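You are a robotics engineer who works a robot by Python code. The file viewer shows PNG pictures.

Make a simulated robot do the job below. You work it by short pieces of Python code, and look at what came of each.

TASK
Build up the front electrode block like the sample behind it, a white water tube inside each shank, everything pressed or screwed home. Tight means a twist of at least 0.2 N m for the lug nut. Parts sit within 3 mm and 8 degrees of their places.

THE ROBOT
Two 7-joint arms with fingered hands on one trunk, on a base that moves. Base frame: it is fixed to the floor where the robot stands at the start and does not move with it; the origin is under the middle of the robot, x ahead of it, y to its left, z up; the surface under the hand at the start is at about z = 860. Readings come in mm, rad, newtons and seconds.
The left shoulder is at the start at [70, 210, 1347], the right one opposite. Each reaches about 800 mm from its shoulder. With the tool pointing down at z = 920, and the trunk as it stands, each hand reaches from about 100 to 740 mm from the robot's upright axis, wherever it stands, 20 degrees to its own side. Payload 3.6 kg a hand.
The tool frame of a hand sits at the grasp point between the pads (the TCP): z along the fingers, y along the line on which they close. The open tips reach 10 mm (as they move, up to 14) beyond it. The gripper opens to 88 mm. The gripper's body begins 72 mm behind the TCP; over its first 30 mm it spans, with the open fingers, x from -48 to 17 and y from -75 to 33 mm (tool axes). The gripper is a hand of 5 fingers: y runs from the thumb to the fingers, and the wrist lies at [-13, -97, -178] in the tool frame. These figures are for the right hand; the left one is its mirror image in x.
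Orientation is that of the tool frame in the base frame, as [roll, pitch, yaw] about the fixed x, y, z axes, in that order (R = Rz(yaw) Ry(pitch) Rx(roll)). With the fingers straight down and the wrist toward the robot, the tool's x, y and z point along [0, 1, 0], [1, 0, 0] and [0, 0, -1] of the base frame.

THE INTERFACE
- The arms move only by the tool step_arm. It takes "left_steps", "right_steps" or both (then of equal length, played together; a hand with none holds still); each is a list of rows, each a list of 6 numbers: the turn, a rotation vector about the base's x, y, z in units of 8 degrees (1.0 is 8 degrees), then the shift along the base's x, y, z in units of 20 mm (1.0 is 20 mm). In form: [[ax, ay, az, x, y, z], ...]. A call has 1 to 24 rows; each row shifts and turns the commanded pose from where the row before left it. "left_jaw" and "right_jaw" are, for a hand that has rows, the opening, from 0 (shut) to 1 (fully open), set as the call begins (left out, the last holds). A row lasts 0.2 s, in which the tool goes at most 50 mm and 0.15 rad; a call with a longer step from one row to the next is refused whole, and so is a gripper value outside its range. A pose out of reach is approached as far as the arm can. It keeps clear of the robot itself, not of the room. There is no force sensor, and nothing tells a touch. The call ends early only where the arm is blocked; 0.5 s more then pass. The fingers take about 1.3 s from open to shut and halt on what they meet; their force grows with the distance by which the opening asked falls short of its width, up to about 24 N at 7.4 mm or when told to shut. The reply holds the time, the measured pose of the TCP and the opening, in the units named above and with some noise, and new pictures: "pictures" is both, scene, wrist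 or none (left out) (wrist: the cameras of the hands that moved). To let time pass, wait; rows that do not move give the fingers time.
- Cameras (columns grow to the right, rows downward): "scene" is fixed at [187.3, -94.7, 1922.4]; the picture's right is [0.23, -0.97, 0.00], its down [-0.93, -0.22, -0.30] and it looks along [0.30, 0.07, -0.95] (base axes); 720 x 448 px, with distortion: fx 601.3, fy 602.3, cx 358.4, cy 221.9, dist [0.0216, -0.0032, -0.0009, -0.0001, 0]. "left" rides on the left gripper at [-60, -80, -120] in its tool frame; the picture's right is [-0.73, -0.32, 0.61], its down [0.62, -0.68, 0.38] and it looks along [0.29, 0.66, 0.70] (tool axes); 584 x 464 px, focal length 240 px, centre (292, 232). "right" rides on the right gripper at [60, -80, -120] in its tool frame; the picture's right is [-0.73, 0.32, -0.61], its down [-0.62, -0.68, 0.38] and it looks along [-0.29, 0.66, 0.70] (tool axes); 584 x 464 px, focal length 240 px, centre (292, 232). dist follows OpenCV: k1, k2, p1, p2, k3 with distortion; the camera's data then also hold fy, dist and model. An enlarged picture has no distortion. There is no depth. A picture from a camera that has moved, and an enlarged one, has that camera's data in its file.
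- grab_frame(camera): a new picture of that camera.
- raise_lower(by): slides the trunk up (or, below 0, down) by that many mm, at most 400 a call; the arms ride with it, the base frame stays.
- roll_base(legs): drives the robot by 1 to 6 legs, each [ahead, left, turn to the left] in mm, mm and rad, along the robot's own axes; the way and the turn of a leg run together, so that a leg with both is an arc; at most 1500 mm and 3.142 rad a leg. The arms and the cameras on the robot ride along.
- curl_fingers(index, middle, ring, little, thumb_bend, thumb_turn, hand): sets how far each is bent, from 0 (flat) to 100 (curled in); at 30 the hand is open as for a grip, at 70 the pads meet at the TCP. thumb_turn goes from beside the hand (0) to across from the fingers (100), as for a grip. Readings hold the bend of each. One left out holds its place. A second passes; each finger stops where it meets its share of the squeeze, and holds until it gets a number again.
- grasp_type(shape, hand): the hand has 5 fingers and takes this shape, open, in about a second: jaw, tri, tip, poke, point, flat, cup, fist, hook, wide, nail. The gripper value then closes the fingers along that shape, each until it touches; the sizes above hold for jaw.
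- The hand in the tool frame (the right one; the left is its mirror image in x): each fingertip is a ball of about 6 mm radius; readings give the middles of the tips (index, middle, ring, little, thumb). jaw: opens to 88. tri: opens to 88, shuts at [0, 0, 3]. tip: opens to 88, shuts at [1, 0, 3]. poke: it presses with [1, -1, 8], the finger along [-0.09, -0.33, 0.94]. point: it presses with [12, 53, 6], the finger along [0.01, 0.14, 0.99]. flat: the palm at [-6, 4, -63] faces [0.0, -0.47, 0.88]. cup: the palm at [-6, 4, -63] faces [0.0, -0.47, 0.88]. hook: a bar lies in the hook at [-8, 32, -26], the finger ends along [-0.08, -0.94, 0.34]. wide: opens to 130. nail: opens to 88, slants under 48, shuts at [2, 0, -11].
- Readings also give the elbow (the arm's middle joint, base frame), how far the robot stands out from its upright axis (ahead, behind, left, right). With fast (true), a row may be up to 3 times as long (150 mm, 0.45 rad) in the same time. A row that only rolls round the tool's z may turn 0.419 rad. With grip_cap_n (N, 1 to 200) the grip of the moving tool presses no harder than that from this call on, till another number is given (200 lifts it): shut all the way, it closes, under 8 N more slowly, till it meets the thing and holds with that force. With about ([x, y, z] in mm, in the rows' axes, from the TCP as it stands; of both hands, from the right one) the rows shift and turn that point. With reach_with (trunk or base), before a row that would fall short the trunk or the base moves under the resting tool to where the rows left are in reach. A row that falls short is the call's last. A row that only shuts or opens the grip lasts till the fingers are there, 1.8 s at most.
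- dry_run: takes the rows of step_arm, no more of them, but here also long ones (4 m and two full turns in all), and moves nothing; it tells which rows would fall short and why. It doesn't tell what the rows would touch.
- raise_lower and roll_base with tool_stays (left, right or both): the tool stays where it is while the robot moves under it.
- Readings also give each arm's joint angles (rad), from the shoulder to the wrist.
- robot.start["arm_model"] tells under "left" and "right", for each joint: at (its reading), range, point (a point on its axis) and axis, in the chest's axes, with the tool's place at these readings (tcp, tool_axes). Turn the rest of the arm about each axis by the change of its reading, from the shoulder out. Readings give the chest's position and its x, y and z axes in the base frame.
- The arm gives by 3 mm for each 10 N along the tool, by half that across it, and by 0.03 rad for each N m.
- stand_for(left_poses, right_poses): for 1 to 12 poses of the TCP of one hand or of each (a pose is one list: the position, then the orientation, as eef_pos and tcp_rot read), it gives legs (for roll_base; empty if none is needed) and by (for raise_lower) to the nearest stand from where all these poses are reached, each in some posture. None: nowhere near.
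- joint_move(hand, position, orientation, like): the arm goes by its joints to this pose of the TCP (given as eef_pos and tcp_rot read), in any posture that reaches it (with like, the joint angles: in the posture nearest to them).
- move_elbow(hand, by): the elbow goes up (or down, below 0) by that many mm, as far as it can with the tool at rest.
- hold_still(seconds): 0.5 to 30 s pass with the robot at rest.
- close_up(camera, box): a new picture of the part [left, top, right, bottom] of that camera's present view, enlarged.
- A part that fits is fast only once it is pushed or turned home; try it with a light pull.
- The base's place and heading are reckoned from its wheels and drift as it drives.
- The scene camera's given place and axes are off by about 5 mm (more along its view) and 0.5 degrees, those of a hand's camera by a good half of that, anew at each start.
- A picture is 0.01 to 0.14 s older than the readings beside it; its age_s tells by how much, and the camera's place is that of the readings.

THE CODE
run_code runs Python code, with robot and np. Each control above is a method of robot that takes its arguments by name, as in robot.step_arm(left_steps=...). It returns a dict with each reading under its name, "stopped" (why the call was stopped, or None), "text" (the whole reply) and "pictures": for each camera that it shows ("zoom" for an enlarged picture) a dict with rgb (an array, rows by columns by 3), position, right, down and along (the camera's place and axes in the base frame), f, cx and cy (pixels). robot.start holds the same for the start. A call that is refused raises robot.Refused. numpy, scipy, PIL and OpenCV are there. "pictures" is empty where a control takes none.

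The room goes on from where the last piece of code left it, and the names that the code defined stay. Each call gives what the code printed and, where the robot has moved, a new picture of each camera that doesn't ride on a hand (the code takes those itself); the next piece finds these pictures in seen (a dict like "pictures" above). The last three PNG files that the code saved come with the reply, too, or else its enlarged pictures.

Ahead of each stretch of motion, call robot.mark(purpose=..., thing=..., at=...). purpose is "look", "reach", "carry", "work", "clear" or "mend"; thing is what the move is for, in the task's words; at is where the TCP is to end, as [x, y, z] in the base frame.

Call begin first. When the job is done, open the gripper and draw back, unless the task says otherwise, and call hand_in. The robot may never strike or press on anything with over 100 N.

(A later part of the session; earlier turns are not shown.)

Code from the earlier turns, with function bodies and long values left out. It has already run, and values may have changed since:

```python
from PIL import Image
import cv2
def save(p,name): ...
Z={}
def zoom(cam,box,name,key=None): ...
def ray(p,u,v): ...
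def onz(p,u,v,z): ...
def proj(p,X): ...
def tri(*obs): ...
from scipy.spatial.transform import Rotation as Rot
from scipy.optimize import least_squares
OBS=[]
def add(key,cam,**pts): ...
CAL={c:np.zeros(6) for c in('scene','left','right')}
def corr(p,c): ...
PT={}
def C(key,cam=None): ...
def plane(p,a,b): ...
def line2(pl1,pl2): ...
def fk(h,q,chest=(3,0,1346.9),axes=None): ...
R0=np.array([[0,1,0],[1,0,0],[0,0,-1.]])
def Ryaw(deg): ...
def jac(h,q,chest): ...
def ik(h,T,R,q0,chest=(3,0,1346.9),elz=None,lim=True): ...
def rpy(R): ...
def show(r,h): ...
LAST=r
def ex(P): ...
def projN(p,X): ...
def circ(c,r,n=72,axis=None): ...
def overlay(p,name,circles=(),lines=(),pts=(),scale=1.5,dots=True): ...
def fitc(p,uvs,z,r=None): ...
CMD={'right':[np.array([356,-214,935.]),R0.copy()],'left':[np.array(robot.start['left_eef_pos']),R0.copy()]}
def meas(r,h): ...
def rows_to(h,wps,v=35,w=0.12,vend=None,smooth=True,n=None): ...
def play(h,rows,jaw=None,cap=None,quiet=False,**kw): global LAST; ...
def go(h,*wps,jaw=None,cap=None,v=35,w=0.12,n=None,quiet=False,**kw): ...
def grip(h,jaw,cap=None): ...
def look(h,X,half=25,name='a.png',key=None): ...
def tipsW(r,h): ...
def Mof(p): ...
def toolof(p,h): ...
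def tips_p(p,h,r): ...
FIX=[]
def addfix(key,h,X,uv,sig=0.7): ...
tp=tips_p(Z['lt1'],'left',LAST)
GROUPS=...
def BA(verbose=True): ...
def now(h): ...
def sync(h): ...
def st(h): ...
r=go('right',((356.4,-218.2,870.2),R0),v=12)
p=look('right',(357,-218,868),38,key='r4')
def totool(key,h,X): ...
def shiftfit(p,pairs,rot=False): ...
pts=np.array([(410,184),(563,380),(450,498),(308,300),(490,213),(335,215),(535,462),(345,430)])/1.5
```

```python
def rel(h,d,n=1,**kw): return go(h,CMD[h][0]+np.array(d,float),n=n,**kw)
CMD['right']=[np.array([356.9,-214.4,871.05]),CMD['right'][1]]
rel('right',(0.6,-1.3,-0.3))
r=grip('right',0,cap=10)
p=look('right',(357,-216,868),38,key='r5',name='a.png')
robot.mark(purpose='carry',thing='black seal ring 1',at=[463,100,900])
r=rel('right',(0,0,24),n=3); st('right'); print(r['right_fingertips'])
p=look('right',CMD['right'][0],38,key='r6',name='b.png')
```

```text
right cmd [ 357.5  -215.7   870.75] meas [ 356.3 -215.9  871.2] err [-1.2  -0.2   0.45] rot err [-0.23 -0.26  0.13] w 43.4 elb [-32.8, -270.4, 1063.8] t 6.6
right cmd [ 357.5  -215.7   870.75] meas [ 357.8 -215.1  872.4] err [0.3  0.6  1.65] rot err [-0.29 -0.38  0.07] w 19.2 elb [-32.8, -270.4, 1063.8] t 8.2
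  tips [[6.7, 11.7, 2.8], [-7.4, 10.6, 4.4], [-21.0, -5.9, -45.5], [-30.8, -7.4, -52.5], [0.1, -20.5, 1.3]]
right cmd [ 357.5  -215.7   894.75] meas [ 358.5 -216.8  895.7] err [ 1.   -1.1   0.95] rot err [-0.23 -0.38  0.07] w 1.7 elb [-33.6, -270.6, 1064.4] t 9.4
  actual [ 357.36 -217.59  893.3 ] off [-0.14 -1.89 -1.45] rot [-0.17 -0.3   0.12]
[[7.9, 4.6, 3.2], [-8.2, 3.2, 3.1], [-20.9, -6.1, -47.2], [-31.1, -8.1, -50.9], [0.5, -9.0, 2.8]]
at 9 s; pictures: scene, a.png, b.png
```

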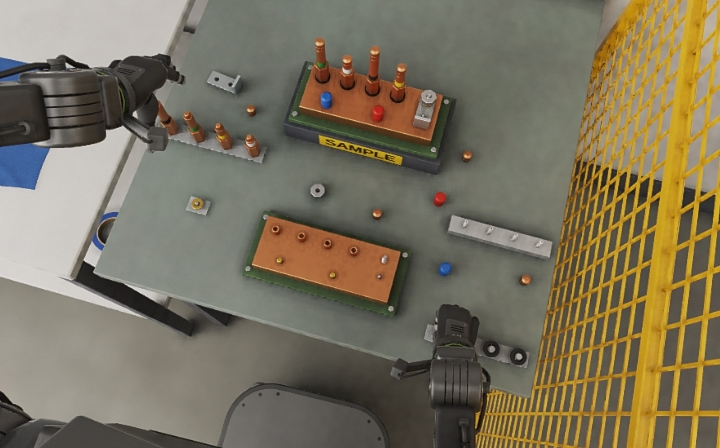

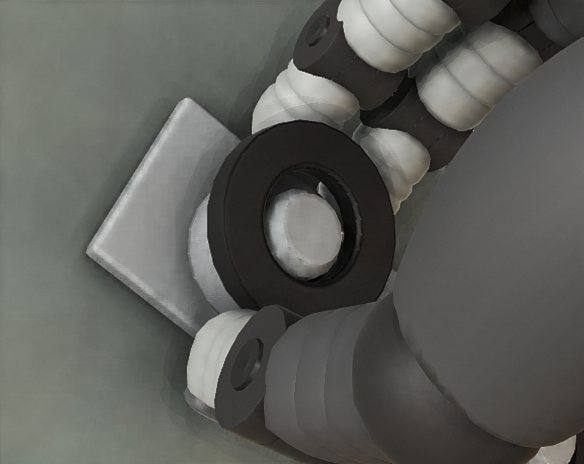

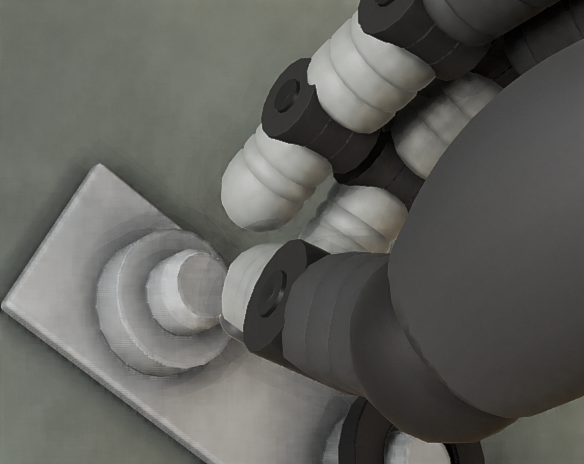

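```python
r=robot.grab_frame(camera='right'); Z['r7']=r['pictures']['right']; save(Z['r7'],'a.png')
zoom('scene',[380,270,560,400],'b.png')
r=robot.grab_frame(camera='left'); save(r['pictures']['left'],'c.png')
```

```text
at 9 s; pictures: a.png, b.png, c.png
```

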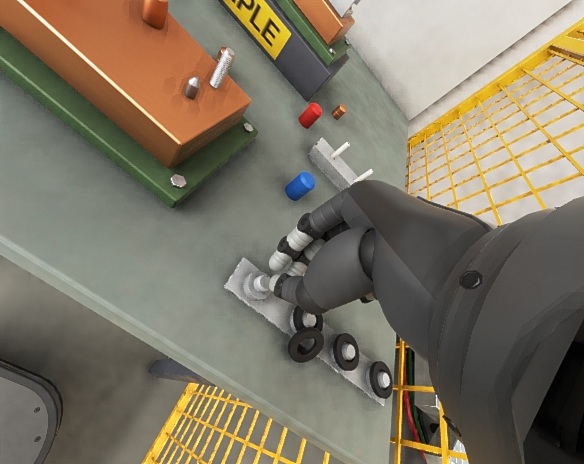

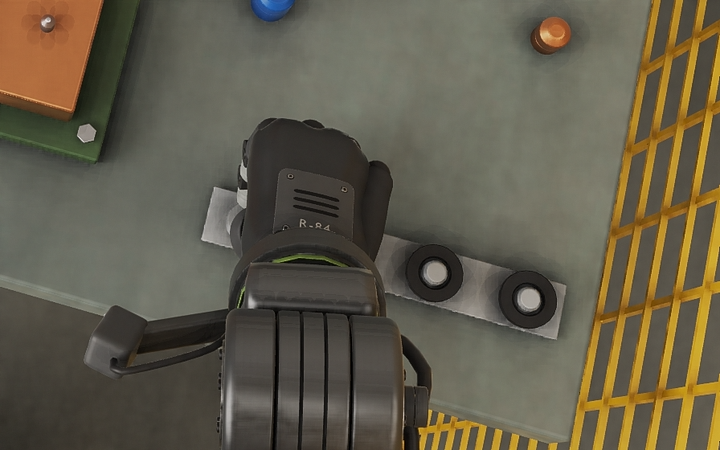

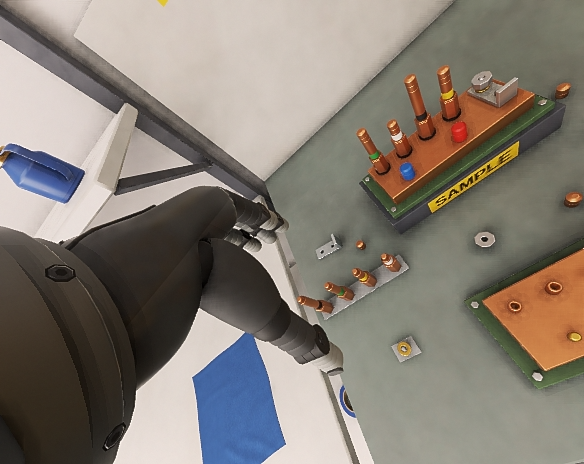

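```python
zoom('right',[265,300,365,380],'a.png','r7_ring')
zoom('right',[215,245,305,320],'b.png','r7_peg')
p=C('r7')
for uv in [(0,250),(150,335),(300,425),(370,462)]: print(onz(p,*uv,853))
print(onz(p,305,345,858))
```

```text
[ 299.55 -100.19  853.  ]
[ 299.09 -176.54  853.  ]
[ 295.88 -293.5   853.  ]
[ 296.58 -370.13  853.  ]
[ 341.79 -275.24  858.  ]
at 9 s; pictures: a.png, b.png
```

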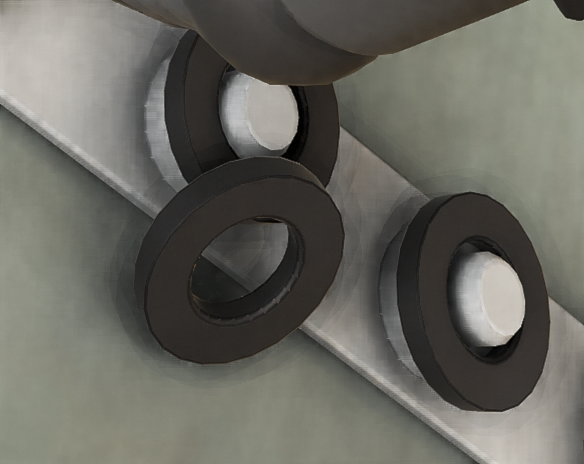

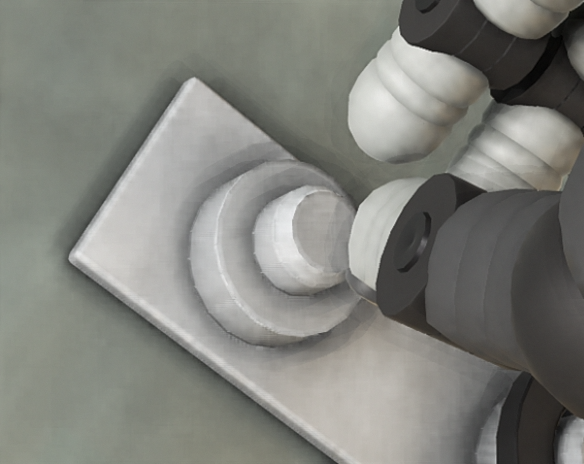

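```python
def fit3(p,sets,c0,n0,free_r=False):
    """sets: list of (uvs, radius, offset along the normal)"""
    def f(x):
        n=np.array([x[3],x[4],1.]); n/=np.linalg.norm(n); e=[]
        for uvs,rad,off in sets:
            c=x[:3]+n*off
            for u,v in uvs:
                o,d=ray(p,u,v); X=o+d*((c-o)@n)/(d@n); e.append(np.linalg.norm(X-c)-rad)
        return e
    s=least_squares(f,[*c0,n0[0]/n0[2],n0[1]/n0[2]]); n=np.array([s.x[3],s.x[4],1.]); n/=np.linalg.norm(n)
    return s.x[:3],n,np.abs(s.fun).max()
p=C('r7_ring')
top=[(343,238),(325,191),(290,177),(240,186),(178,231),(146,292),(160,344),(212,364),(284,336),(330,283)]
bot=[(270,156),(215,167),(163,209),(136,265)]
c,n,e=fit3(p,[(top,13.9,0),(bot,13.9,-4)],(335,-272,866),(-.5,-.3,1)); print(c,n,e,np.degrees(np.arccos(n[2])))
LR=(c,n)
c3,n3,e=fit3(p,[([(470,192),(530,240),(549,320),(530,393),(490,410),(440,375),(418,290),(437,213)],13.9,0)],(353,-313,869),(0,0,1)); print(c3,n3,e)
overlay(p,'a.png',circles=[(c,13.9,n),(c-4*n,13.9,n),(c,8.3,n),(c3,13.9,n3),(c3-4*n3,13.9,n3)])
p=C('r5'); c5,n5,e=fit3(p,[([(305,121),(368,152),(394,230),(381,295),(262,290),(227,220),(245,148)],13.9,0)],(357,-216,873),(-.2,0,1)); print(totool('r5','right',c5),n5,e)
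for k,pp in (('r4',dict(rp1=np.array([461,327])/1.5,rs1=np.array([270,127])/1.5,rs2=np.array([118,361])/1.5)),('r5',dict(rp1=(312,232),rs1=(187,97),rs2=(86,252))),('r7_peg',dict(rs1=(193,77),rs2=(68,259)))):
    shiftfit(C(k),{a:np.array(b) for a,b in pp.items()})
overlay(p,'b.png',circles=[(c5,13.9,n5),(c5-4*n5,13.9,n5)]+[(t,5.5,t-p['position']) for t in tips_p(Z['r5'],'right',{'right_fingertips':[[6.7, 11.7, 2.8], [-7.4, 10.6, 4.4],[0.1, -20.5, 1.3]]})])
p=C('r7_peg'); overlay(p,'c.png',circles=[(t,5.5,t-p['position']) for t in tips_p(Z['r7_peg'],'right',LAST)])
```

```text
[ 337.95 -271.11  866.69] [-0.65 -0.21  0.73] 0.26317486459571704 43.000700932551545
[ 353.66 -311.61  868.16] [-0.03 -0.01  1.  ] 0.2531889673419556
[-2.59  4.7   4.52] [-0.06  0.01  1.  ] 0.4733326165136589
cam shift [-0.02 -1.75 -0.36] res [-0.22  1.24 -1.62 -0.69  1.78 -0.44]
cam shift [ 0.25 -1.56  0.47] res [ 0.22 -0.37 -0.86 -0.04  0.74  0.48]
cam shift [ 0.4  -0.88  0.26] res [-0.59 -0.28  0.63  0.27]
at 9 s; pictures: a.png, b.png, c.png
```

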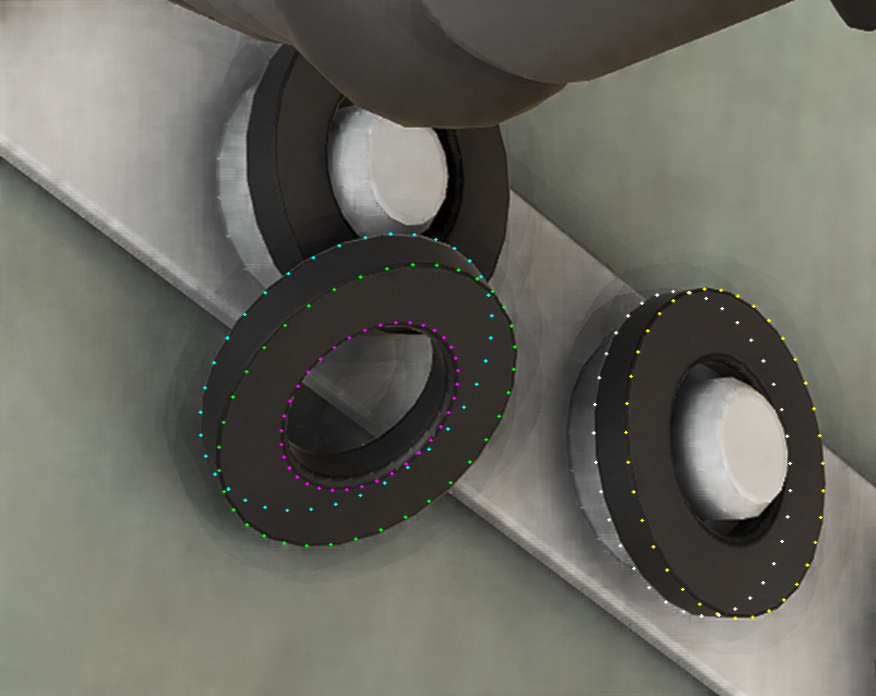

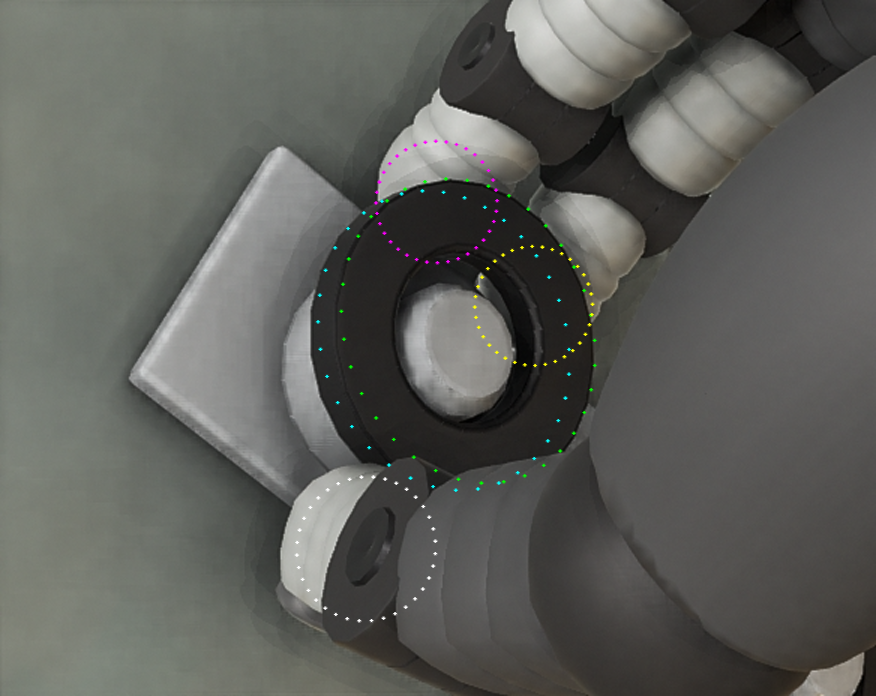

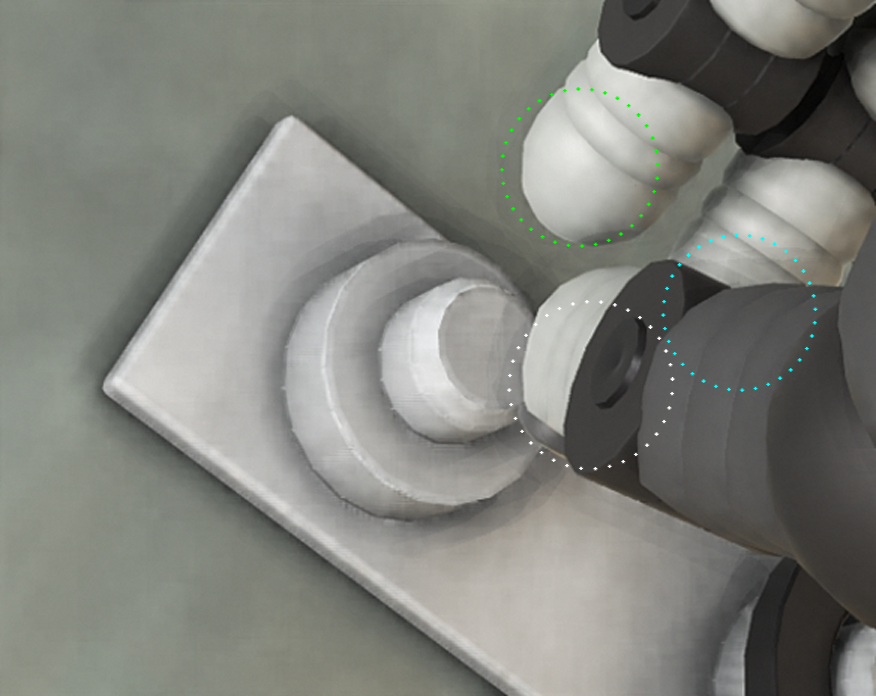

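```python
def enh(p,name,box=None,scale=2,gamma=0.5):
    a=np.asarray(p['rgb']).astype(float)/255
    if box: a=a[box[1]:box[3],box[0]:box[2]]
    a=(a**gamma*255).astype(np.uint8); a=cv2.resize(a,None,fx=scale,fy=scale,interpolation=cv2.INTER_CUBIC); Image.fromarray(a).save(name)
enh(Z['r5'],'a.png',(150,60,450,400),2.5)
enh(Z['r4'],'b.png',(120,0,460,464),2)
p=C('r5')
top=np.array([(460,181),(545,222),(591,320),(586,410),(352,270),(342,330),(360,400),(400,450)])/1.5
bot=np.array([(311,330),(325,255),(330,410),(370,455)])/1.5
inn=np.array([(455,243),(520,280),(543,350),(520,415),(470,430),(405,380),(393,310),(410,262)])/1.5
for n0 in [(-.4,0,1),(0,0,1),(-.3,.3,1)]:
    c5,n5,e=fit3(p,[(top,14,0),(bot,14,-4),(inn,8.3,0)],(357,-216,873),n0); print(totool('r5','right',c5),n5,e)
```

```text
[-1.43  2.38  1.99] [-0.06 -0.03  1.  ] 0.686396449123091
[-1.43  2.38  1.99] [-0.06 -0.03  1.  ] 0.6863967601205232
[-1.43  2.38  1.99] [-0.06 -0.03  1.  ] 0.6863968808192684
at 9 s; pictures: a.png, b.png
```

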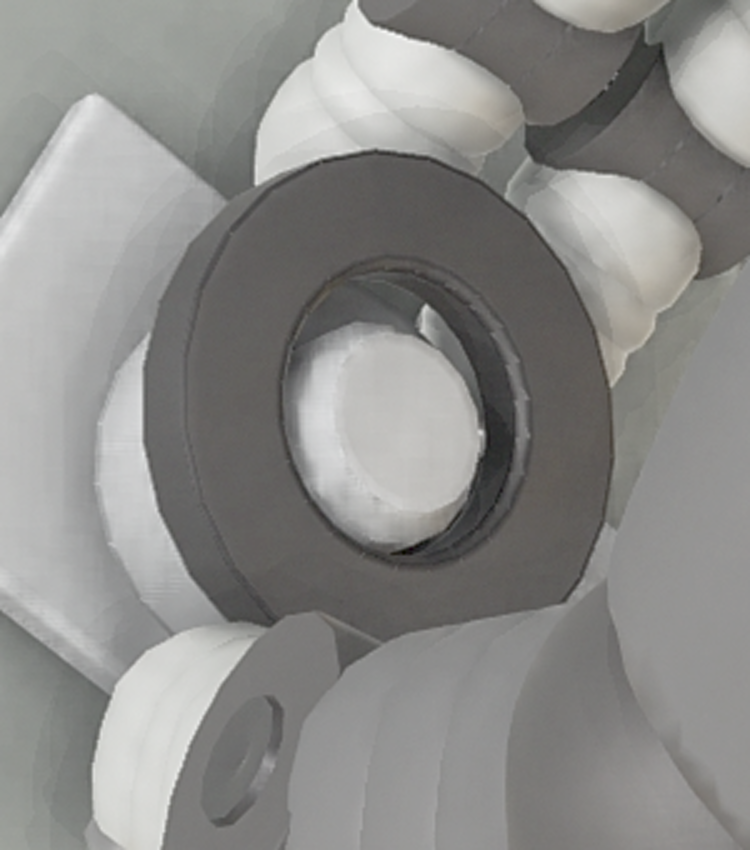

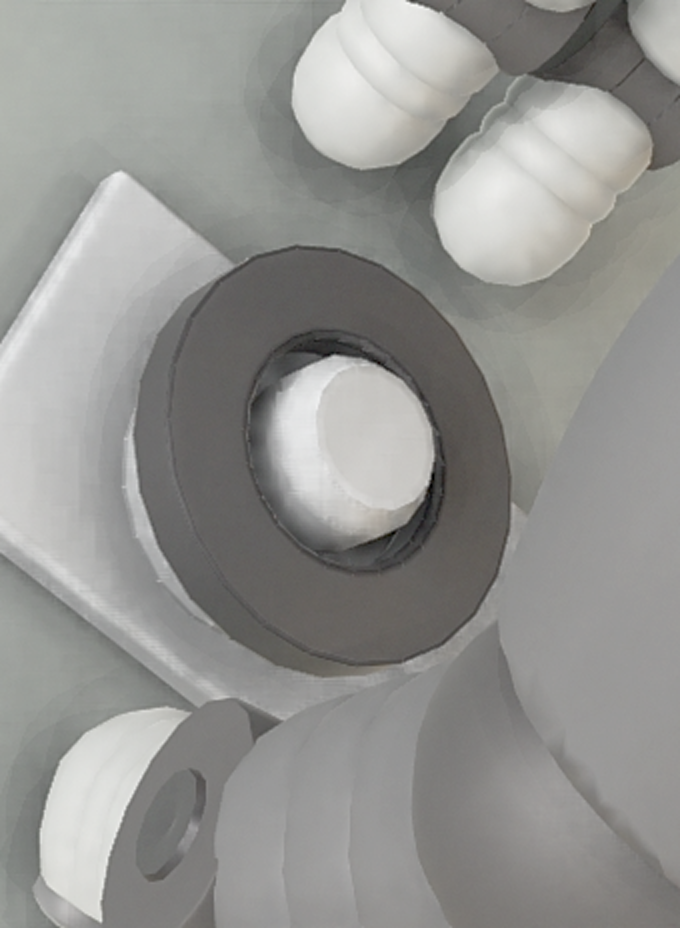

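```python
add('r4','right',rp1=(461/1.5,327/1.5),rs1=(270/1.5,127/1.5),rs2=(118/1.5,361/1.5))
add('r5','right',rp1=(312,232),rs1=(187,97),rs2=(86,252))
add('r7_peg','right',rs1=(193,77),rs2=(68,259))
add('r7','right',bFR=(178,180),bBR=(249,127),stud=(228,51),pin=(195,79))
TOOLC=[('r5','right','rp1',[0.82,-3.87,None],0.5)]
DV={}
def vid(k): return tuple(np.round(Z[k]['position'],1))
def corrv(p,c,dv):
    q=corr(p,c)
    if dv is not None:
        Rr=Rot.from_rotvec(dv[:3]).as_matrix()
        T=p['position']+150*np.array(p['along'])
        q['position']=T+Rr@(q['position']-T)+dv[3:]
        for k in('right','down','along'): q[k]=Rr@q[k]
    return q
def BA(verbose=True,nfev=15):
    names=sorted({o[2] for o in OBS})
    names=[n for n in names if len({tuple(np.round(Z[o[0]]['position'],-1)) for o in OBS if o[2]==n})>1]
    obs=[o for o in OBS if o[2] in names]
    cams=['scene','left','right']
    X0=[PT[n] if n in PT else tri(*[(corr(Z[o[0]],CAL[o[1]]),o[3],o[4]) for o in obs if o[2]==n])[0] for n in names]
    views=sorted({vid(o[0]) for o in obs if o[1]!='scene'})
    nv=len(views); b0=18+6*nv
    x0=np.concatenate([CAL[c] for c in cams]+[DV.get(v,np.zeros(6)) for v in views]+X0)
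    sig={'scene':[.0087]*3+[5,5,10],'left':[.005]*3+[3,3,6],'right':[.005]*3+[3,3,6]}
    keys=sorted({(o[0],o[1]) for o in obs}); vi={k:(views.index(vid(k)) if c!='scene' else None) for k,c in keys}
    slim={k:{a:b for a,b in Z[k].items() if a!='rgb'} for k in {o[0] for o in obs}|{o[0] for o in FIX}}
    byk={k:(np.array([names.index(o[2]) for o in obs if o[0]==k]),np.array([o[3:5] for o in obs if o[0]==k],float)) for k,c in keys}
    order=[o for k,c in keys for o in obs if o[0]==k]
    def f(x):
        Cc={c:x[6*i:6*i+6] for i,c in enumerate(cams)}; D=x[18:b0].reshape(-1,6); P=x[b0:].reshape(-1,3)
        r=[]
        for k,c in keys:
            q=corrv(slim[k],Cc[c],None if c=='scene' else D[vi[k]]); i,uv=byk[k]
            r.append(((projN(q,P[i])-uv)/np.hypot(1.2,q['f']*0.0002)).ravel())
        for k,c,X,uv,sg in FIX:
            q=corr(slim[k],Cc[c]); r.append((proj(q,X)-uv)*((X-q['position'])@q['along'])/q['f']/sg)
        for k,c,n,t,sg in TOOLC:
            T,R=toolof(corrv(slim[k],np.zeros(6),D[vi[k]]),c); e=R.T@(P[names.index(n)]-T)
            r.append([(e[j]-t[j])/sg for j in range(3) if t[j] is not None])
        for c in cams: r.append(Cc[c]/sig[c])
        r.append((D/np.array([.0012]*3+[1.,1,1])).ravel())
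        for grp in GROUPS:
            g=np.array([P[names.index(n)][2] for n in grp if n in names])
            if len(g)>1: r.append((g-g.mean())/0.15)
        return np.concatenate(r)
    s=least_squares(f,x0,loss='soft_l1',f_scale=2,x_scale=np.concatenate([[.001]*3+[1]*3]*(3+nv)+[np.ones(3*len(names))]),max_nfev=nfev)
    x=s.x
    for i,c in enumerate(cams): CAL[c]=x[6*i:6*i+6]
    for i,v in enumerate(views): DV[v]=x[18+6*i:24+6*i]
    for i,n in enumerate(names): PT[n]=x[b0+3*i:b0+3+3*i]
    rr=f(x); r=rr[:2*len(obs)].reshape(-1,2)
    if verbose:
        for c in cams: print(c,np.degrees(CAL[c][:3]),CAL[c][3:])
        for v in views: print('  view',np.array(v),np.degrees(DV[v][:3]),DV[v][3:])
        print('rms',np.sqrt((r**2).mean()),'fix',rr[2*len(obs):2*len(obs)+2*len(FIX)+2*len(TOOLC)])
        for o,e in zip(order,r):
            if np.linalg.norm(e)>2.5: print('bad',o,e)
    return names
import time; t0=time.time()
for n in BA(): print(n,PT[n].round(1),end='; ')
print(time.time()-t0)
```

```text
scene [-0.09  0.63 -0.34] [ 6.42 -3.3   4.27]
left [-0.22  0.1   0.02] [ 0.18 -2.54 -0.8 ]
right [0.01 0.08 0.1 ] [ 1.11  1.53 -4.6 ]
  view [ 273.7 -160.  1009.8] [0. 0. 0.] [-0.19  1.27 -0.28]
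  view [ 275.1 -154.5  990.2] [ 0. -0.  0.] [-0.03 -0.63 -0.51]
  view [ 275.8 -155.7 1056. ] [-0.01 -0.01 -0.01] [ 0.37  0.36 -0.83]
  view [ 276.6 -157.4 1012.7] [ 0.02 -0.   -0.02] [0.15 0.14 0.61]
  view [ 276.8 -156.3  989.7] [-0.01  0.    0.01] [ 0.34 -0.48  0.19]
  view [ 416.7  160.6 1337.7] [0.   0.01 0.01] [0.17 0.05 0.43]
  view [ 418.3  -93.  1102.9] [-0.    0.01  0.01] [-1.12 -0.37  0.36]
rms 0.4904268870960261 fix [ 0.34 -0.79 -0.31 -0.24  0.06 -0.09 -0.4   0.2  -0.23 -0.42  0.97  0.21  0.57  0.45]
SbBL [779.6 119.5 923.9]; SbBR [ 769.  -143.2  923.9]; SbFR [ 668.9 -138.3  923.9]; Sblue [700.   66.4 974.2]; ScFR [ 674.2 -129.2  946.7]; Sg [ 750.2   87.3 1060.1]; Sk [ 747.2   -6.2 1075. ]; Snut [ 743.7 -108.6  974.6]; Sred [696.3 -28.2 973.2]; Sw [ 749.7   40.6 1029. ]; Sy [ 745.4  -53.  1044.1]; bBL [489.6 131.6 871.9]; bBR [ 479.5 -131.5  871.9]; bFL [389.3 135.5 871.9]; bFR [ 378.9 -127.5  871.9]; blue [ 470.6 -205.9  884.3]; cBR [ 475.9 -121.7  895.7]; cFL [393.1 125.5 895.7]; cFR [ 383.5 -117.4  895.7]; cap1 [693.3 219.3 877.5]; cap2 [543.7 -64.7 877.5]; cap3 [ 696.8 -205.2  877.6]; cap4 [ 485.1 -348.3  877.5]; h1 [745.2 306.1 863.6]; h2 [740.1 276.4 863.6]; lg1 [760.7 319.1 863.6]; lg2 [733.8 323.4 863.6]; nut [561.2  52.3 874.8]; pB [409.1  78.6 911. ]; pR [405.6 -17.  911. ]; pin [422.4 -96.1 911.1]; red [ 598.2 -170.8  884.3]; rk1 [ 571.7 -200.   875.2]; rp1 [ 354.5 -215.8  874.7]; rp4 [ 349.2 -357.2  874.7]; rs1 [ 369.5 -196.8  859.8]; rs2 [ 341.4 -195.4  859.8]; rs4 [ 334.9 -377.   859.8]; s1 [460.3  99.8 915.1]; s2 [458.5  52.4 915.1]; s4 [454.6 -42.  915.1]; st1 [629.1 170.3 859.8]; st2 [596.  171.5 859.8]; stud [452.7 -97.3 924.9]; t1 [ 556.  -224.4  901.1]; t3 [ 552.1 -314.4  901.1]; t4 [ 550.6 -359.7  901. ]; tg [615.7 299.7 958.6]; tw [611.8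 190.4 927.8]; ty [611.7 243.7 947.6]; w1 [499.1 280.4 859.8]; w2 [497.7 240.7 859.8]; w3 [470.3 241.7 859.8]; w4 [472.  281.1 859.8]; wpeg [485.2 261.3 870.5]; 5.155278444290161
at 9 s; pictures: none, as the robot has not moved
```

```python
def camof(key): return {'s':'scene','z':'scene','l':'left','r':'right'}[key[0]] if key[0]!='p' else {'l':'left','r':'right'}[key[1]]
def C(key):
    cam=camof(key); return corrv(Z[key],CAL[cam],DV.get(vid(key)) if cam!='scene' else None)
def TL(key):
    h=camof(key); return toolof(corrv(Z[key],np.zeros(6),DV.get(vid(key))),h)
def totool(key,X):
    T,R=TL(key); return R.T@(np.array(X)-T)
pts=np.array([(300,246),(410,283),(487,380),(511,500),(470,615),(370,664),(262,628),(190,525),(171,420),(190,320)])/2+[120,0]
for z in (871,872,873,874):
    c,e=fitc(C('r4'),pts,z); print(z,c,round(e,2),totool('r4',[c[0],c[1],z]),fitc(C('s_rings'),[(137,116),(184,162),(137,208),(91,162)],z)[0])
print(totool('r5',PT['rp1']),totool('r4',PT['rp1']))
p=C('r7_peg'); c=PT['rp1']
overlay(p,'a.png',circles=[((c[0],c[1],868),10.5),((c[0],c[1],859.8),10.5),((c[0],c[1],868),6.5),(c,4.8)])
p=C('r4'); overlay(p,'b.png',circles=[((c[0],c[1],872.3),14),((c[0],c[1],868.3),14),(c,4.8)])
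p=C('r7_ring'); top=[(343,238),(325,191),(290,177),(240,186),(178,231),(146,292),(160,344),(212,364),(284,336),(330,283)];bot=[(270,156),(215,167),(163,209),(136,265)]
for rad in (13.8,13.9,14):
    c,n,e=fit3(p,[(top,rad,0),(bot,rad,-4)],(335,-272,866),(-.5,-.3,1)); print(rad,c,n,e,'lowest',c[2]-4*n[2]-rad*np.sqrt(1-n[2]**2))
    print(fit3(p,[([(470,192),(530,240),(549,320),(530,393),(490,410),(440,375),(418,290),(437,213)],rad,0)],(353,-313,869),(0,0,1)))
```

```text
871 [ 355.2  -216.26   13.9 ] 0.36 [-0.78 -0.48 -0.73] [ 355.08 -215.88   14.15]
872 [ 354.51 -215.76   13.78] 0.36 [-0.29 -1.16 -1.74] [ 354.92 -215.77   14.14]
873 [ 353.82 -215.26   13.67] 0.36 [ 0.21 -1.84 -2.74] [ 354.77 -215.66   14.12]
874 [ 353.13 -214.76   13.56] 0.35 [ 0.7  -2.52 -3.75] [ 354.61 -215.55   14.11]
[ 1.1  -3.65 -4.04] [-0.38 -1.13 -4.44]
13.8 [ 335.25 -268.84  870.88] [-0.65 -0.21  0.73] 0.24558145483793048 lowest 858.5180972228334
(array([ 350.83, -308.99,  872.16]), array([-0.03, -0.01,  1.  ]), np.float64(0.2513674213518531))
13.9 [ 335.67 -269.58  869.89] [-0.65 -0.21  0.73] 0.2631749123923566 lowest 857.464153669212
(array([ 351.39, -310.08,  871.11]), array([-0.03, -0.01,  1.  ]), np.float64(0.2531888866832226))
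14 [ 336.09 -270.33  868.91] [-0.65 -0.21  0.73] 0.2807386179684297 lowest 856.4093877840419
(array([ 351.96, -311.18,  870.07]), array([-0.03, -0.01,  1.  ]), np.float64(0.2550104117741103))
at 9 s; pictures: a.png, b.png
```

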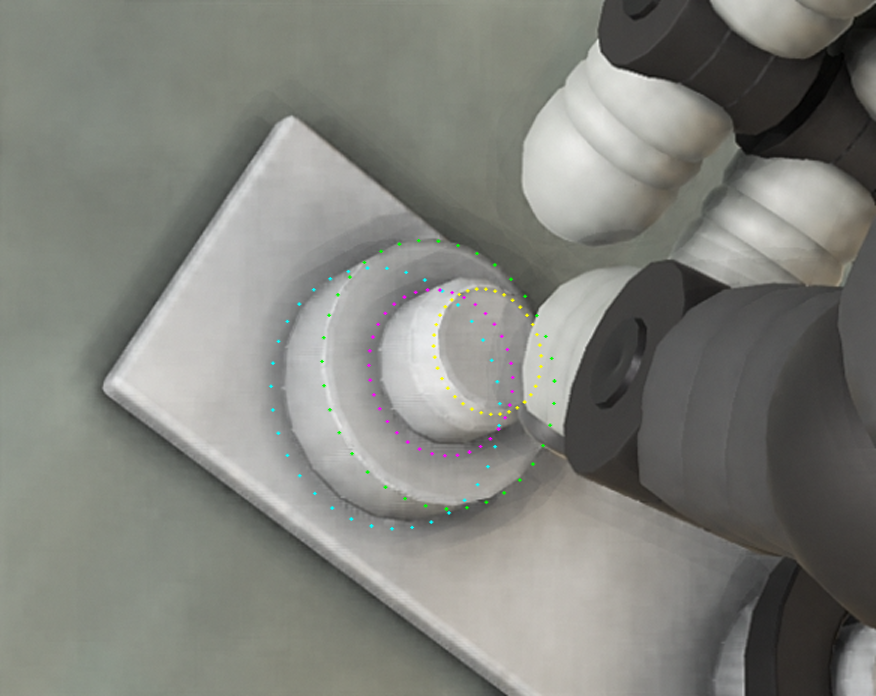

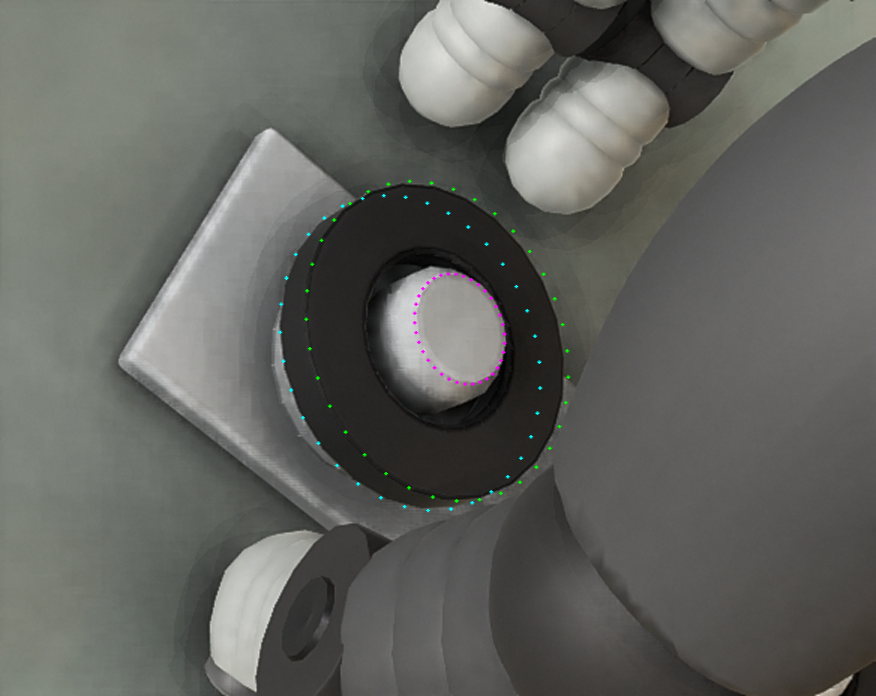

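```python
def align(a,b):
    a=np.array(a,float)/np.linalg.norm(a); b=np.array(b,float)/np.linalg.norm(b); v=np.cross(a,b); s=np.linalg.norm(v)
    return np.eye(3) if s<1e-9 else Rot.from_rotvec(v/s*np.arctan2(s,a@b)).as_matrix()
QR=align((0.097,-0.052,1),(0,0,1))
RT=R0@QR
GR=np.array([0,0.65,2.4])
ring3=PT['rp1']+(PT['rp4']-PT['rp1'])*2/3; ring3[2]=870.2
tgt=ring3-RT@GR; print(tgt)
robot.mark(purpose='reach',thing='black seal ring 3',at=tgt.tolist())
r=go('right',(tgt+[0,20,28],RT),(tgt+[0,0,16],RT),jaw=0.46,v=30); st('right'); print(r['right_fingertips'])
p=look('right',ring3+[0,0,6],42,key='r8')
overlay(p,'a.png',circles=[(ring3+[0,0,2],13.9)]+[(t,5.5,t-p['position']) for t in tips_p(Z['r8'],'right',r)[:2]])
```

```text
[ 350.23 -309.87  872.55]
right cmd [ 350.23 -309.87  888.55] meas [ 350.8 -311.3  889. ] err [ 0.57 -1.43  0.45] rot err [-0.14 -0.21  0.18] w 39.7 elb [-51.0, -328.4, 1086.8] t 11.0
  actual [ 350.16 -312.51  888.63] off [-0.07 -2.63  0.07] rot [-0.21 -0.15  0.19]
[[6.4, 25.9, 2.6], [-7.8, 25.7, 3.3], [-21.2, -6.3, -46.4], [-30.1, -7.3, -52.3], [0.2, -27.0, 2.5]]
at 11 s; pictures: scene, a.png
```

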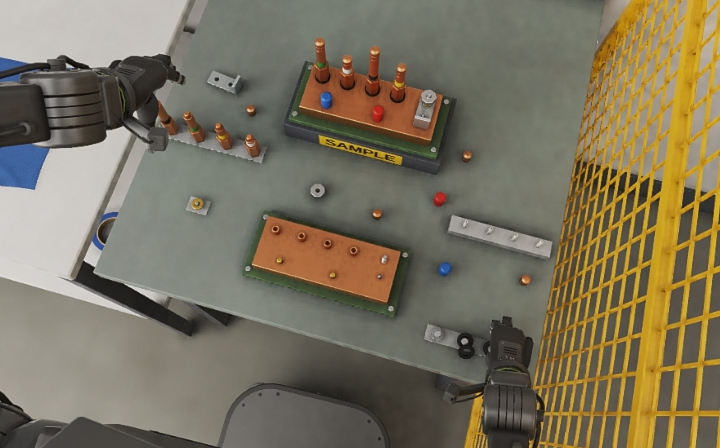

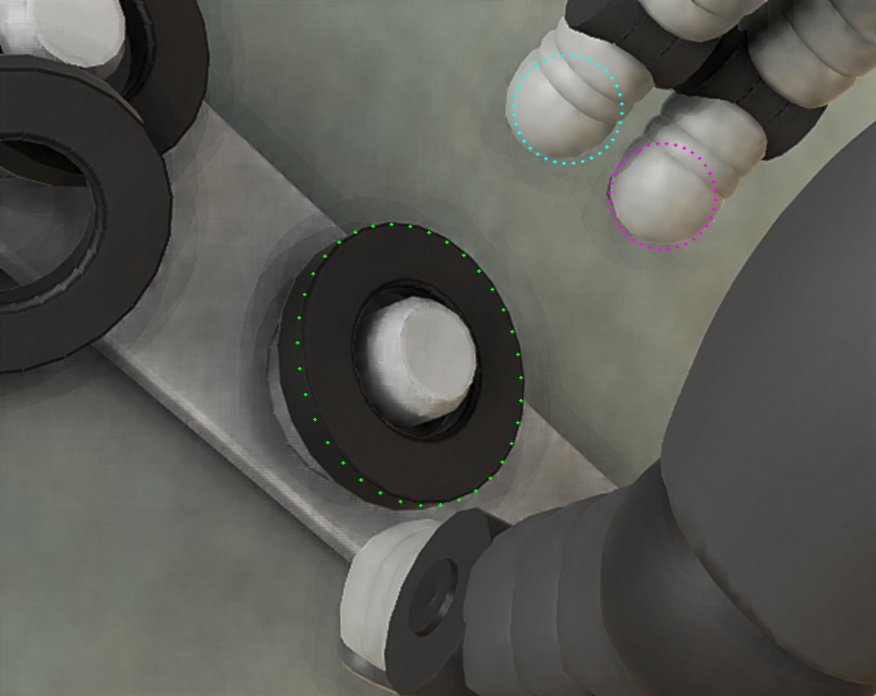

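```python
add('r8','right',rp3=(438/1.5,350/1.5))
QR=align((0.06,-0.03,1),(0,0,1)); RT=R0@QR; GR=np.array([0,0.3,2.6])
OFF={'right':np.array([-0.3,-2.2,-0.3]),'left':np.zeros(3)}
tgt=ring3-RT@GR
r=go('right',(tgt-OFF['right'],RT),n=3); st('right'); print(r['right_fingertips'])
p=look('right',ring3,36,key='r9')
overlay(p,'a.png',circles=[(ring3+[0,0,2],13.9),(ring3+[0,0,-2],13.9)]+[(t,5.5,t-p['position']) for t in tips_p(Z['r9'],'right',r)[:2]])
print(totool('r9',ring3))
```

```text
right cmd [ 350.93 -307.75  873.09] meas [ 350.5 -308.   874.3] err [-0.43 -0.25  1.21] rot err [-0.58 -0.09  0.13] w 39.7 elb [-46.2, -329.4, 1086.1] t 12.0
  actual [ 350.36 -308.79  873.  ] off [-0.56 -1.04 -0.08] rot [-0.5  -0.11  0.21]
[[6.4, 25.9, 2.6], [-7.8, 25.7, 3.3], [-21.2, -6.3, -46.4], [-30.1, -7.3, -52.3], [0.2, -27.0, 2.5]]
[-1.12  0.55  2.91]
at 12 s; pictures: scene, a.png
```

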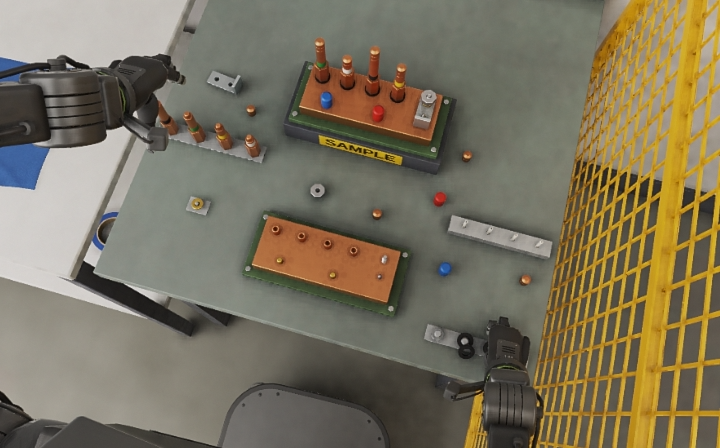

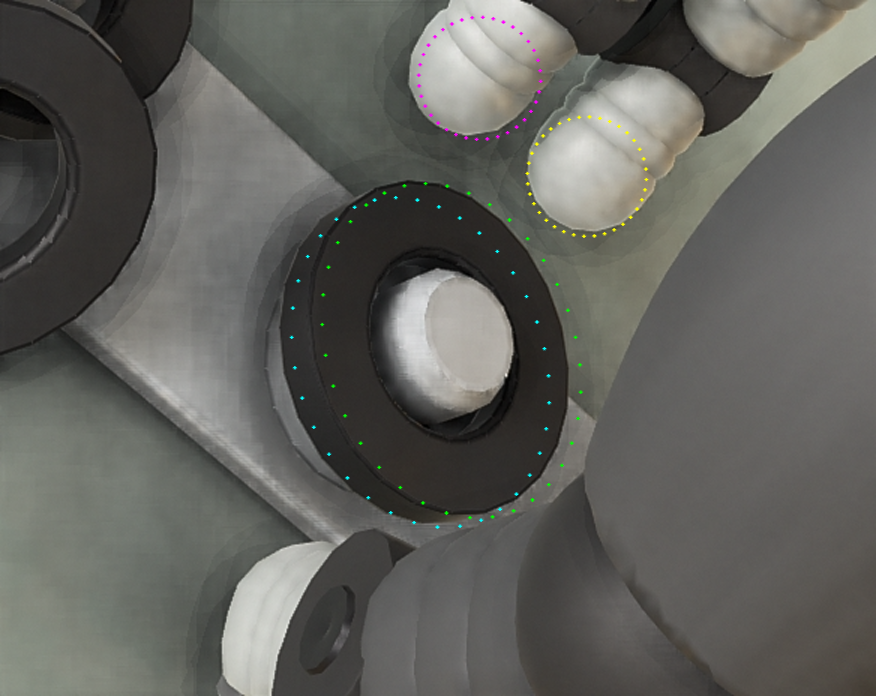

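```python
r=grip('right',0,cap=6)
p=look('right',ring3,36,key='r10')
overlay(p,'a.png',circles=[(t,5.5,t-p['position']) for t in tips_p(Z['r10'],'right',r)[:2]])
```

```text
right cmd [ 350.93 -307.75  873.09] meas [ 350.5 -308.2  873.8] err [-0.43 -0.45  0.71] rot err [-0.58 -0.09  0.13] w 20.7 elb [-46.2, -329.4, 1086.1] t 13.4
  tips [[7.2, 16.0, 4.8], [-8.3, 13.8, 2.9], [-21.2, -6.3, -46.4], [-30.1, -7.3, -52.3], [0.5, -20.2, 3.6]]
at 13 s; pictures: scene, a.png
```

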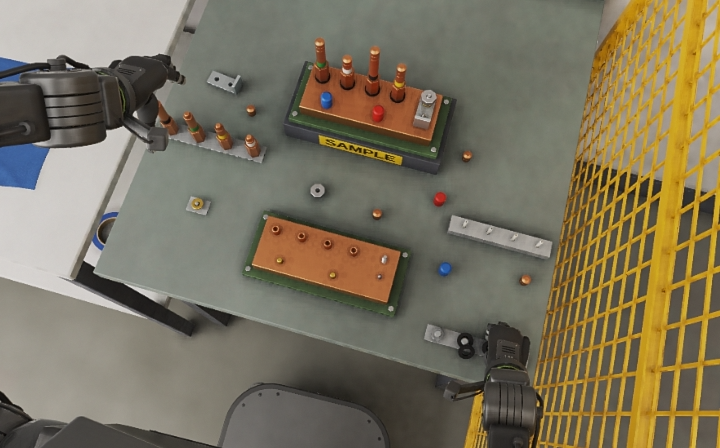

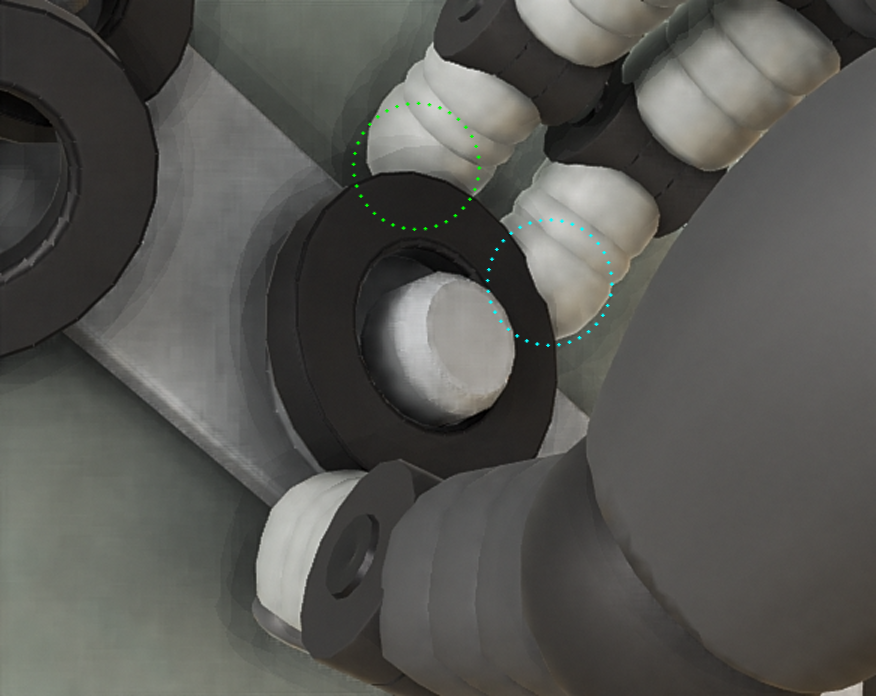

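```python
robot.mark(purpose='carry',thing='black seal ring 3',at=[460,100,903])
r=rel('right',(0,-0.5,5),n=2); st('right'); print(r['right_fingertips'])
p=look('right',ring3+[0,0,5],36,key='r11')
overlay(p,'a.png',circles=[(t,5.5,t-p['position']) for t in tips_p(Z['r11'],'right',r)[:2]])
```

```text
right cmd [ 350.93 -308.25  878.09] meas [ 351.1 -307.6  878.6] err [0.17 0.65 0.51] rot err [-0.58 -0.09  0.13] w 17.3 elb [-44.3, -328.7, 1088.0] t 14.4
  actual [ 350.65 -310.33  878.06] off [-0.28 -2.08 -0.02] rot [-0.6  -0.07  0.18]
[[7.0, 11.1, 3.4], [-8.2, 11.1, 2.2], [-21.2, -5.4, -51.9], [-30.2, -5.4, -57.6], [-0.1, -13.2, 1.6]]
at 14 s; pictures: scene, a.png
```

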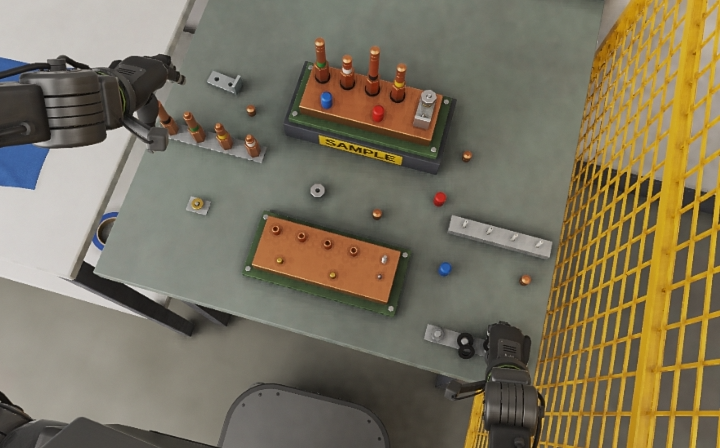

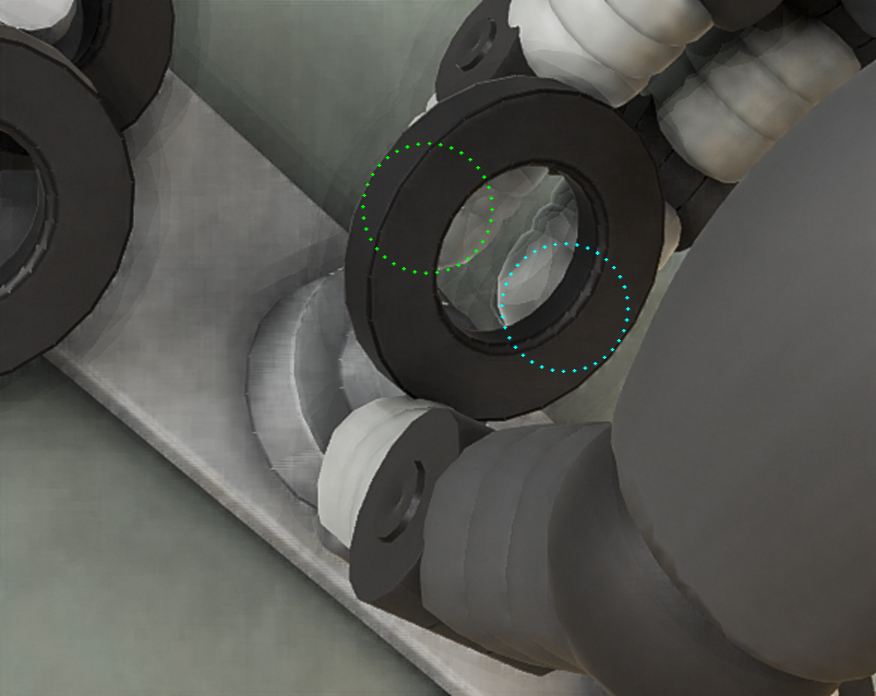

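```python
p=look('right',ring3+[0,0,12],30,key='r12'); enh(Z['r12'],'a.png',None,1.5,0.55)
p=C('r11')
top=np.array([(545,88),(620,118),(660,190),(650,280),(590,375),(500,420),(420,398),(374,320),(385,215),(450,125)])/1.5
bot=np.array([(510,74),(440,105),(370,185),(345,280),(365,350)])/1.5
for n0 in [(-1,-.3,.6),(-.5,-.5,1),(0.2,.5,1)]:
    c,n,e=fit3(p,[(top,13.9,0),(bot,13.9,-4)],ring3+[5,0,20],n0); print(c,n,e,totool('r11',c),TL('r11')[1].T@n)
print(totool('r11',[*ring3[:2],874.7]))
print(LAST['text'])
```

```text
[ 355.73 -307.67  885.28] [-0.52 -0.25  0.82] 0.27454197721549356 [ 2.14  5.31 -7.23] [-0.3  -0.5  -0.81]
[ 355.73 -307.67  885.28] [-0.52 -0.25  0.82] 0.2745420360036892 [ 2.14  5.31 -7.23] [-0.3  -0.5  -0.81]
[ 355.73 -307.67  885.28] [-0.52 -0.25  0.82] 0.2745420161138874 [ 2.14  5.31 -7.23] [-0.3  -0.5  -0.81]
[0.46 0.25 3.35]
time_s: 14.4
left_eef_pos: [497.6, 219.5, 1217.1]
left_tcp_rot: [-3.139, -0.001, 1.571]
left_width: 87.8
left_shape: jaw
left_bend: [30.0, 30.0, 30.0, 30.0, 30.0, 97.0]
left_fingertips: [[-4.9, 48.7, 1.7], [9.1, 49.7, 2.7], [22.6, 50.2, 0.2], [36.5, 47.3, -16.1], [-0.1, -49.7, 0.6]]
left_joint angles: [-0.531, 2.389, 0.456, 2.162, 1.318, -0.724, 1.36]
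left_elbow: [210.4, 409.3, 1535.1]
right_eef_pos: [351.1, -307.6, 878.6]
right_tcp_rot: [3.11, 0.07, 1.572]
right_width: 17.3
right_shape: tri
right_bend: [66.0, 66.0, 100.0, 100.0, 61.0, 100.0]
right_fingertips: [[7.0, 11.1, 3.4], [-8.2, 11.1, 2.2], [-21.2, -5.4, -51.9], [-30.2, -5.4, -57.6], [-0.1, -13.2, 1.6]]
right_joint angles: [-0.511, 0.393, 0.089, 2.068, 0.229, -0.887, 0.143]
right_elbow: [-44.3, -328.7, 1088.0]
right joints allow a turn about the tool's z of: [0.698, -4.538]
trunk travel left (down, up): [-883.0, 57.0]
robot x, y, heading: [-2.6, -0.1, 0.001]
stands out: [560.0, 267.0, 487.0, 393.0]
chest position: [0.6, -1.0, 1346.7]
chest axes: [[1.0, 0.0, -0.0013], [0.0, 1.0, -0.0001], [0.0013, 0.0001, 1.0]]
at 14 s; pictures: a.png
```

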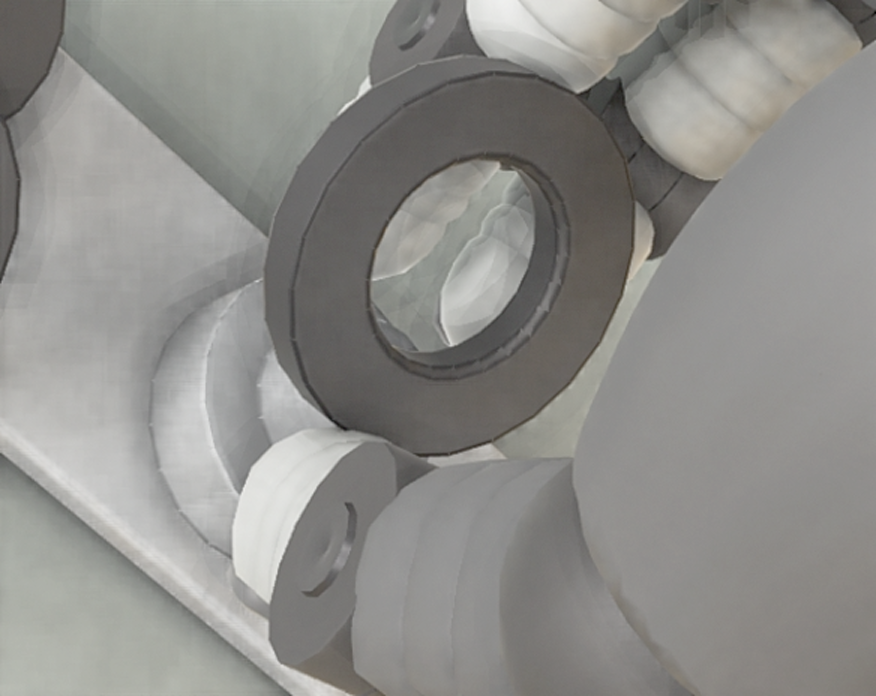

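```python
robot.mark(purpose='mend',thing='black seal ring 3',at=[415,-285,868])
c0=CMD['right'][0].copy()
r=go('right',c0+[0,0,7.5],c0+[12,2,8.5],(385,-297,885),(410,-287,874),(415,-285,868.3),v=14,cap=3); st('right'); print(r['right_fingertips'])
p=look('right',CMD['right'][0],40,key='r13')
```

```text
right cmd [ 415.  -285.   868.3] meas [ 412.7 -286.6  869.8] err [-2.3 -1.6  1.5] rot err [-0.58 -0.09  0.13] w 0.1 elb [17.6, -313.2, 1061.3] t 16.4
  actual [ 413.5  -286.26  870.12] off [-1.5  -1.26  1.82] rot [-0.5  -0.05  0.16]
[[7.3, 1.9, 3.5], [-7.6, 1.9, 3.0], [-21.6, -6.4, -47.1], [-29.5, -7.1, -52.3], [-0.1, -5.4, 2.3]]
at 16 s; pictures: scene, a.png
```

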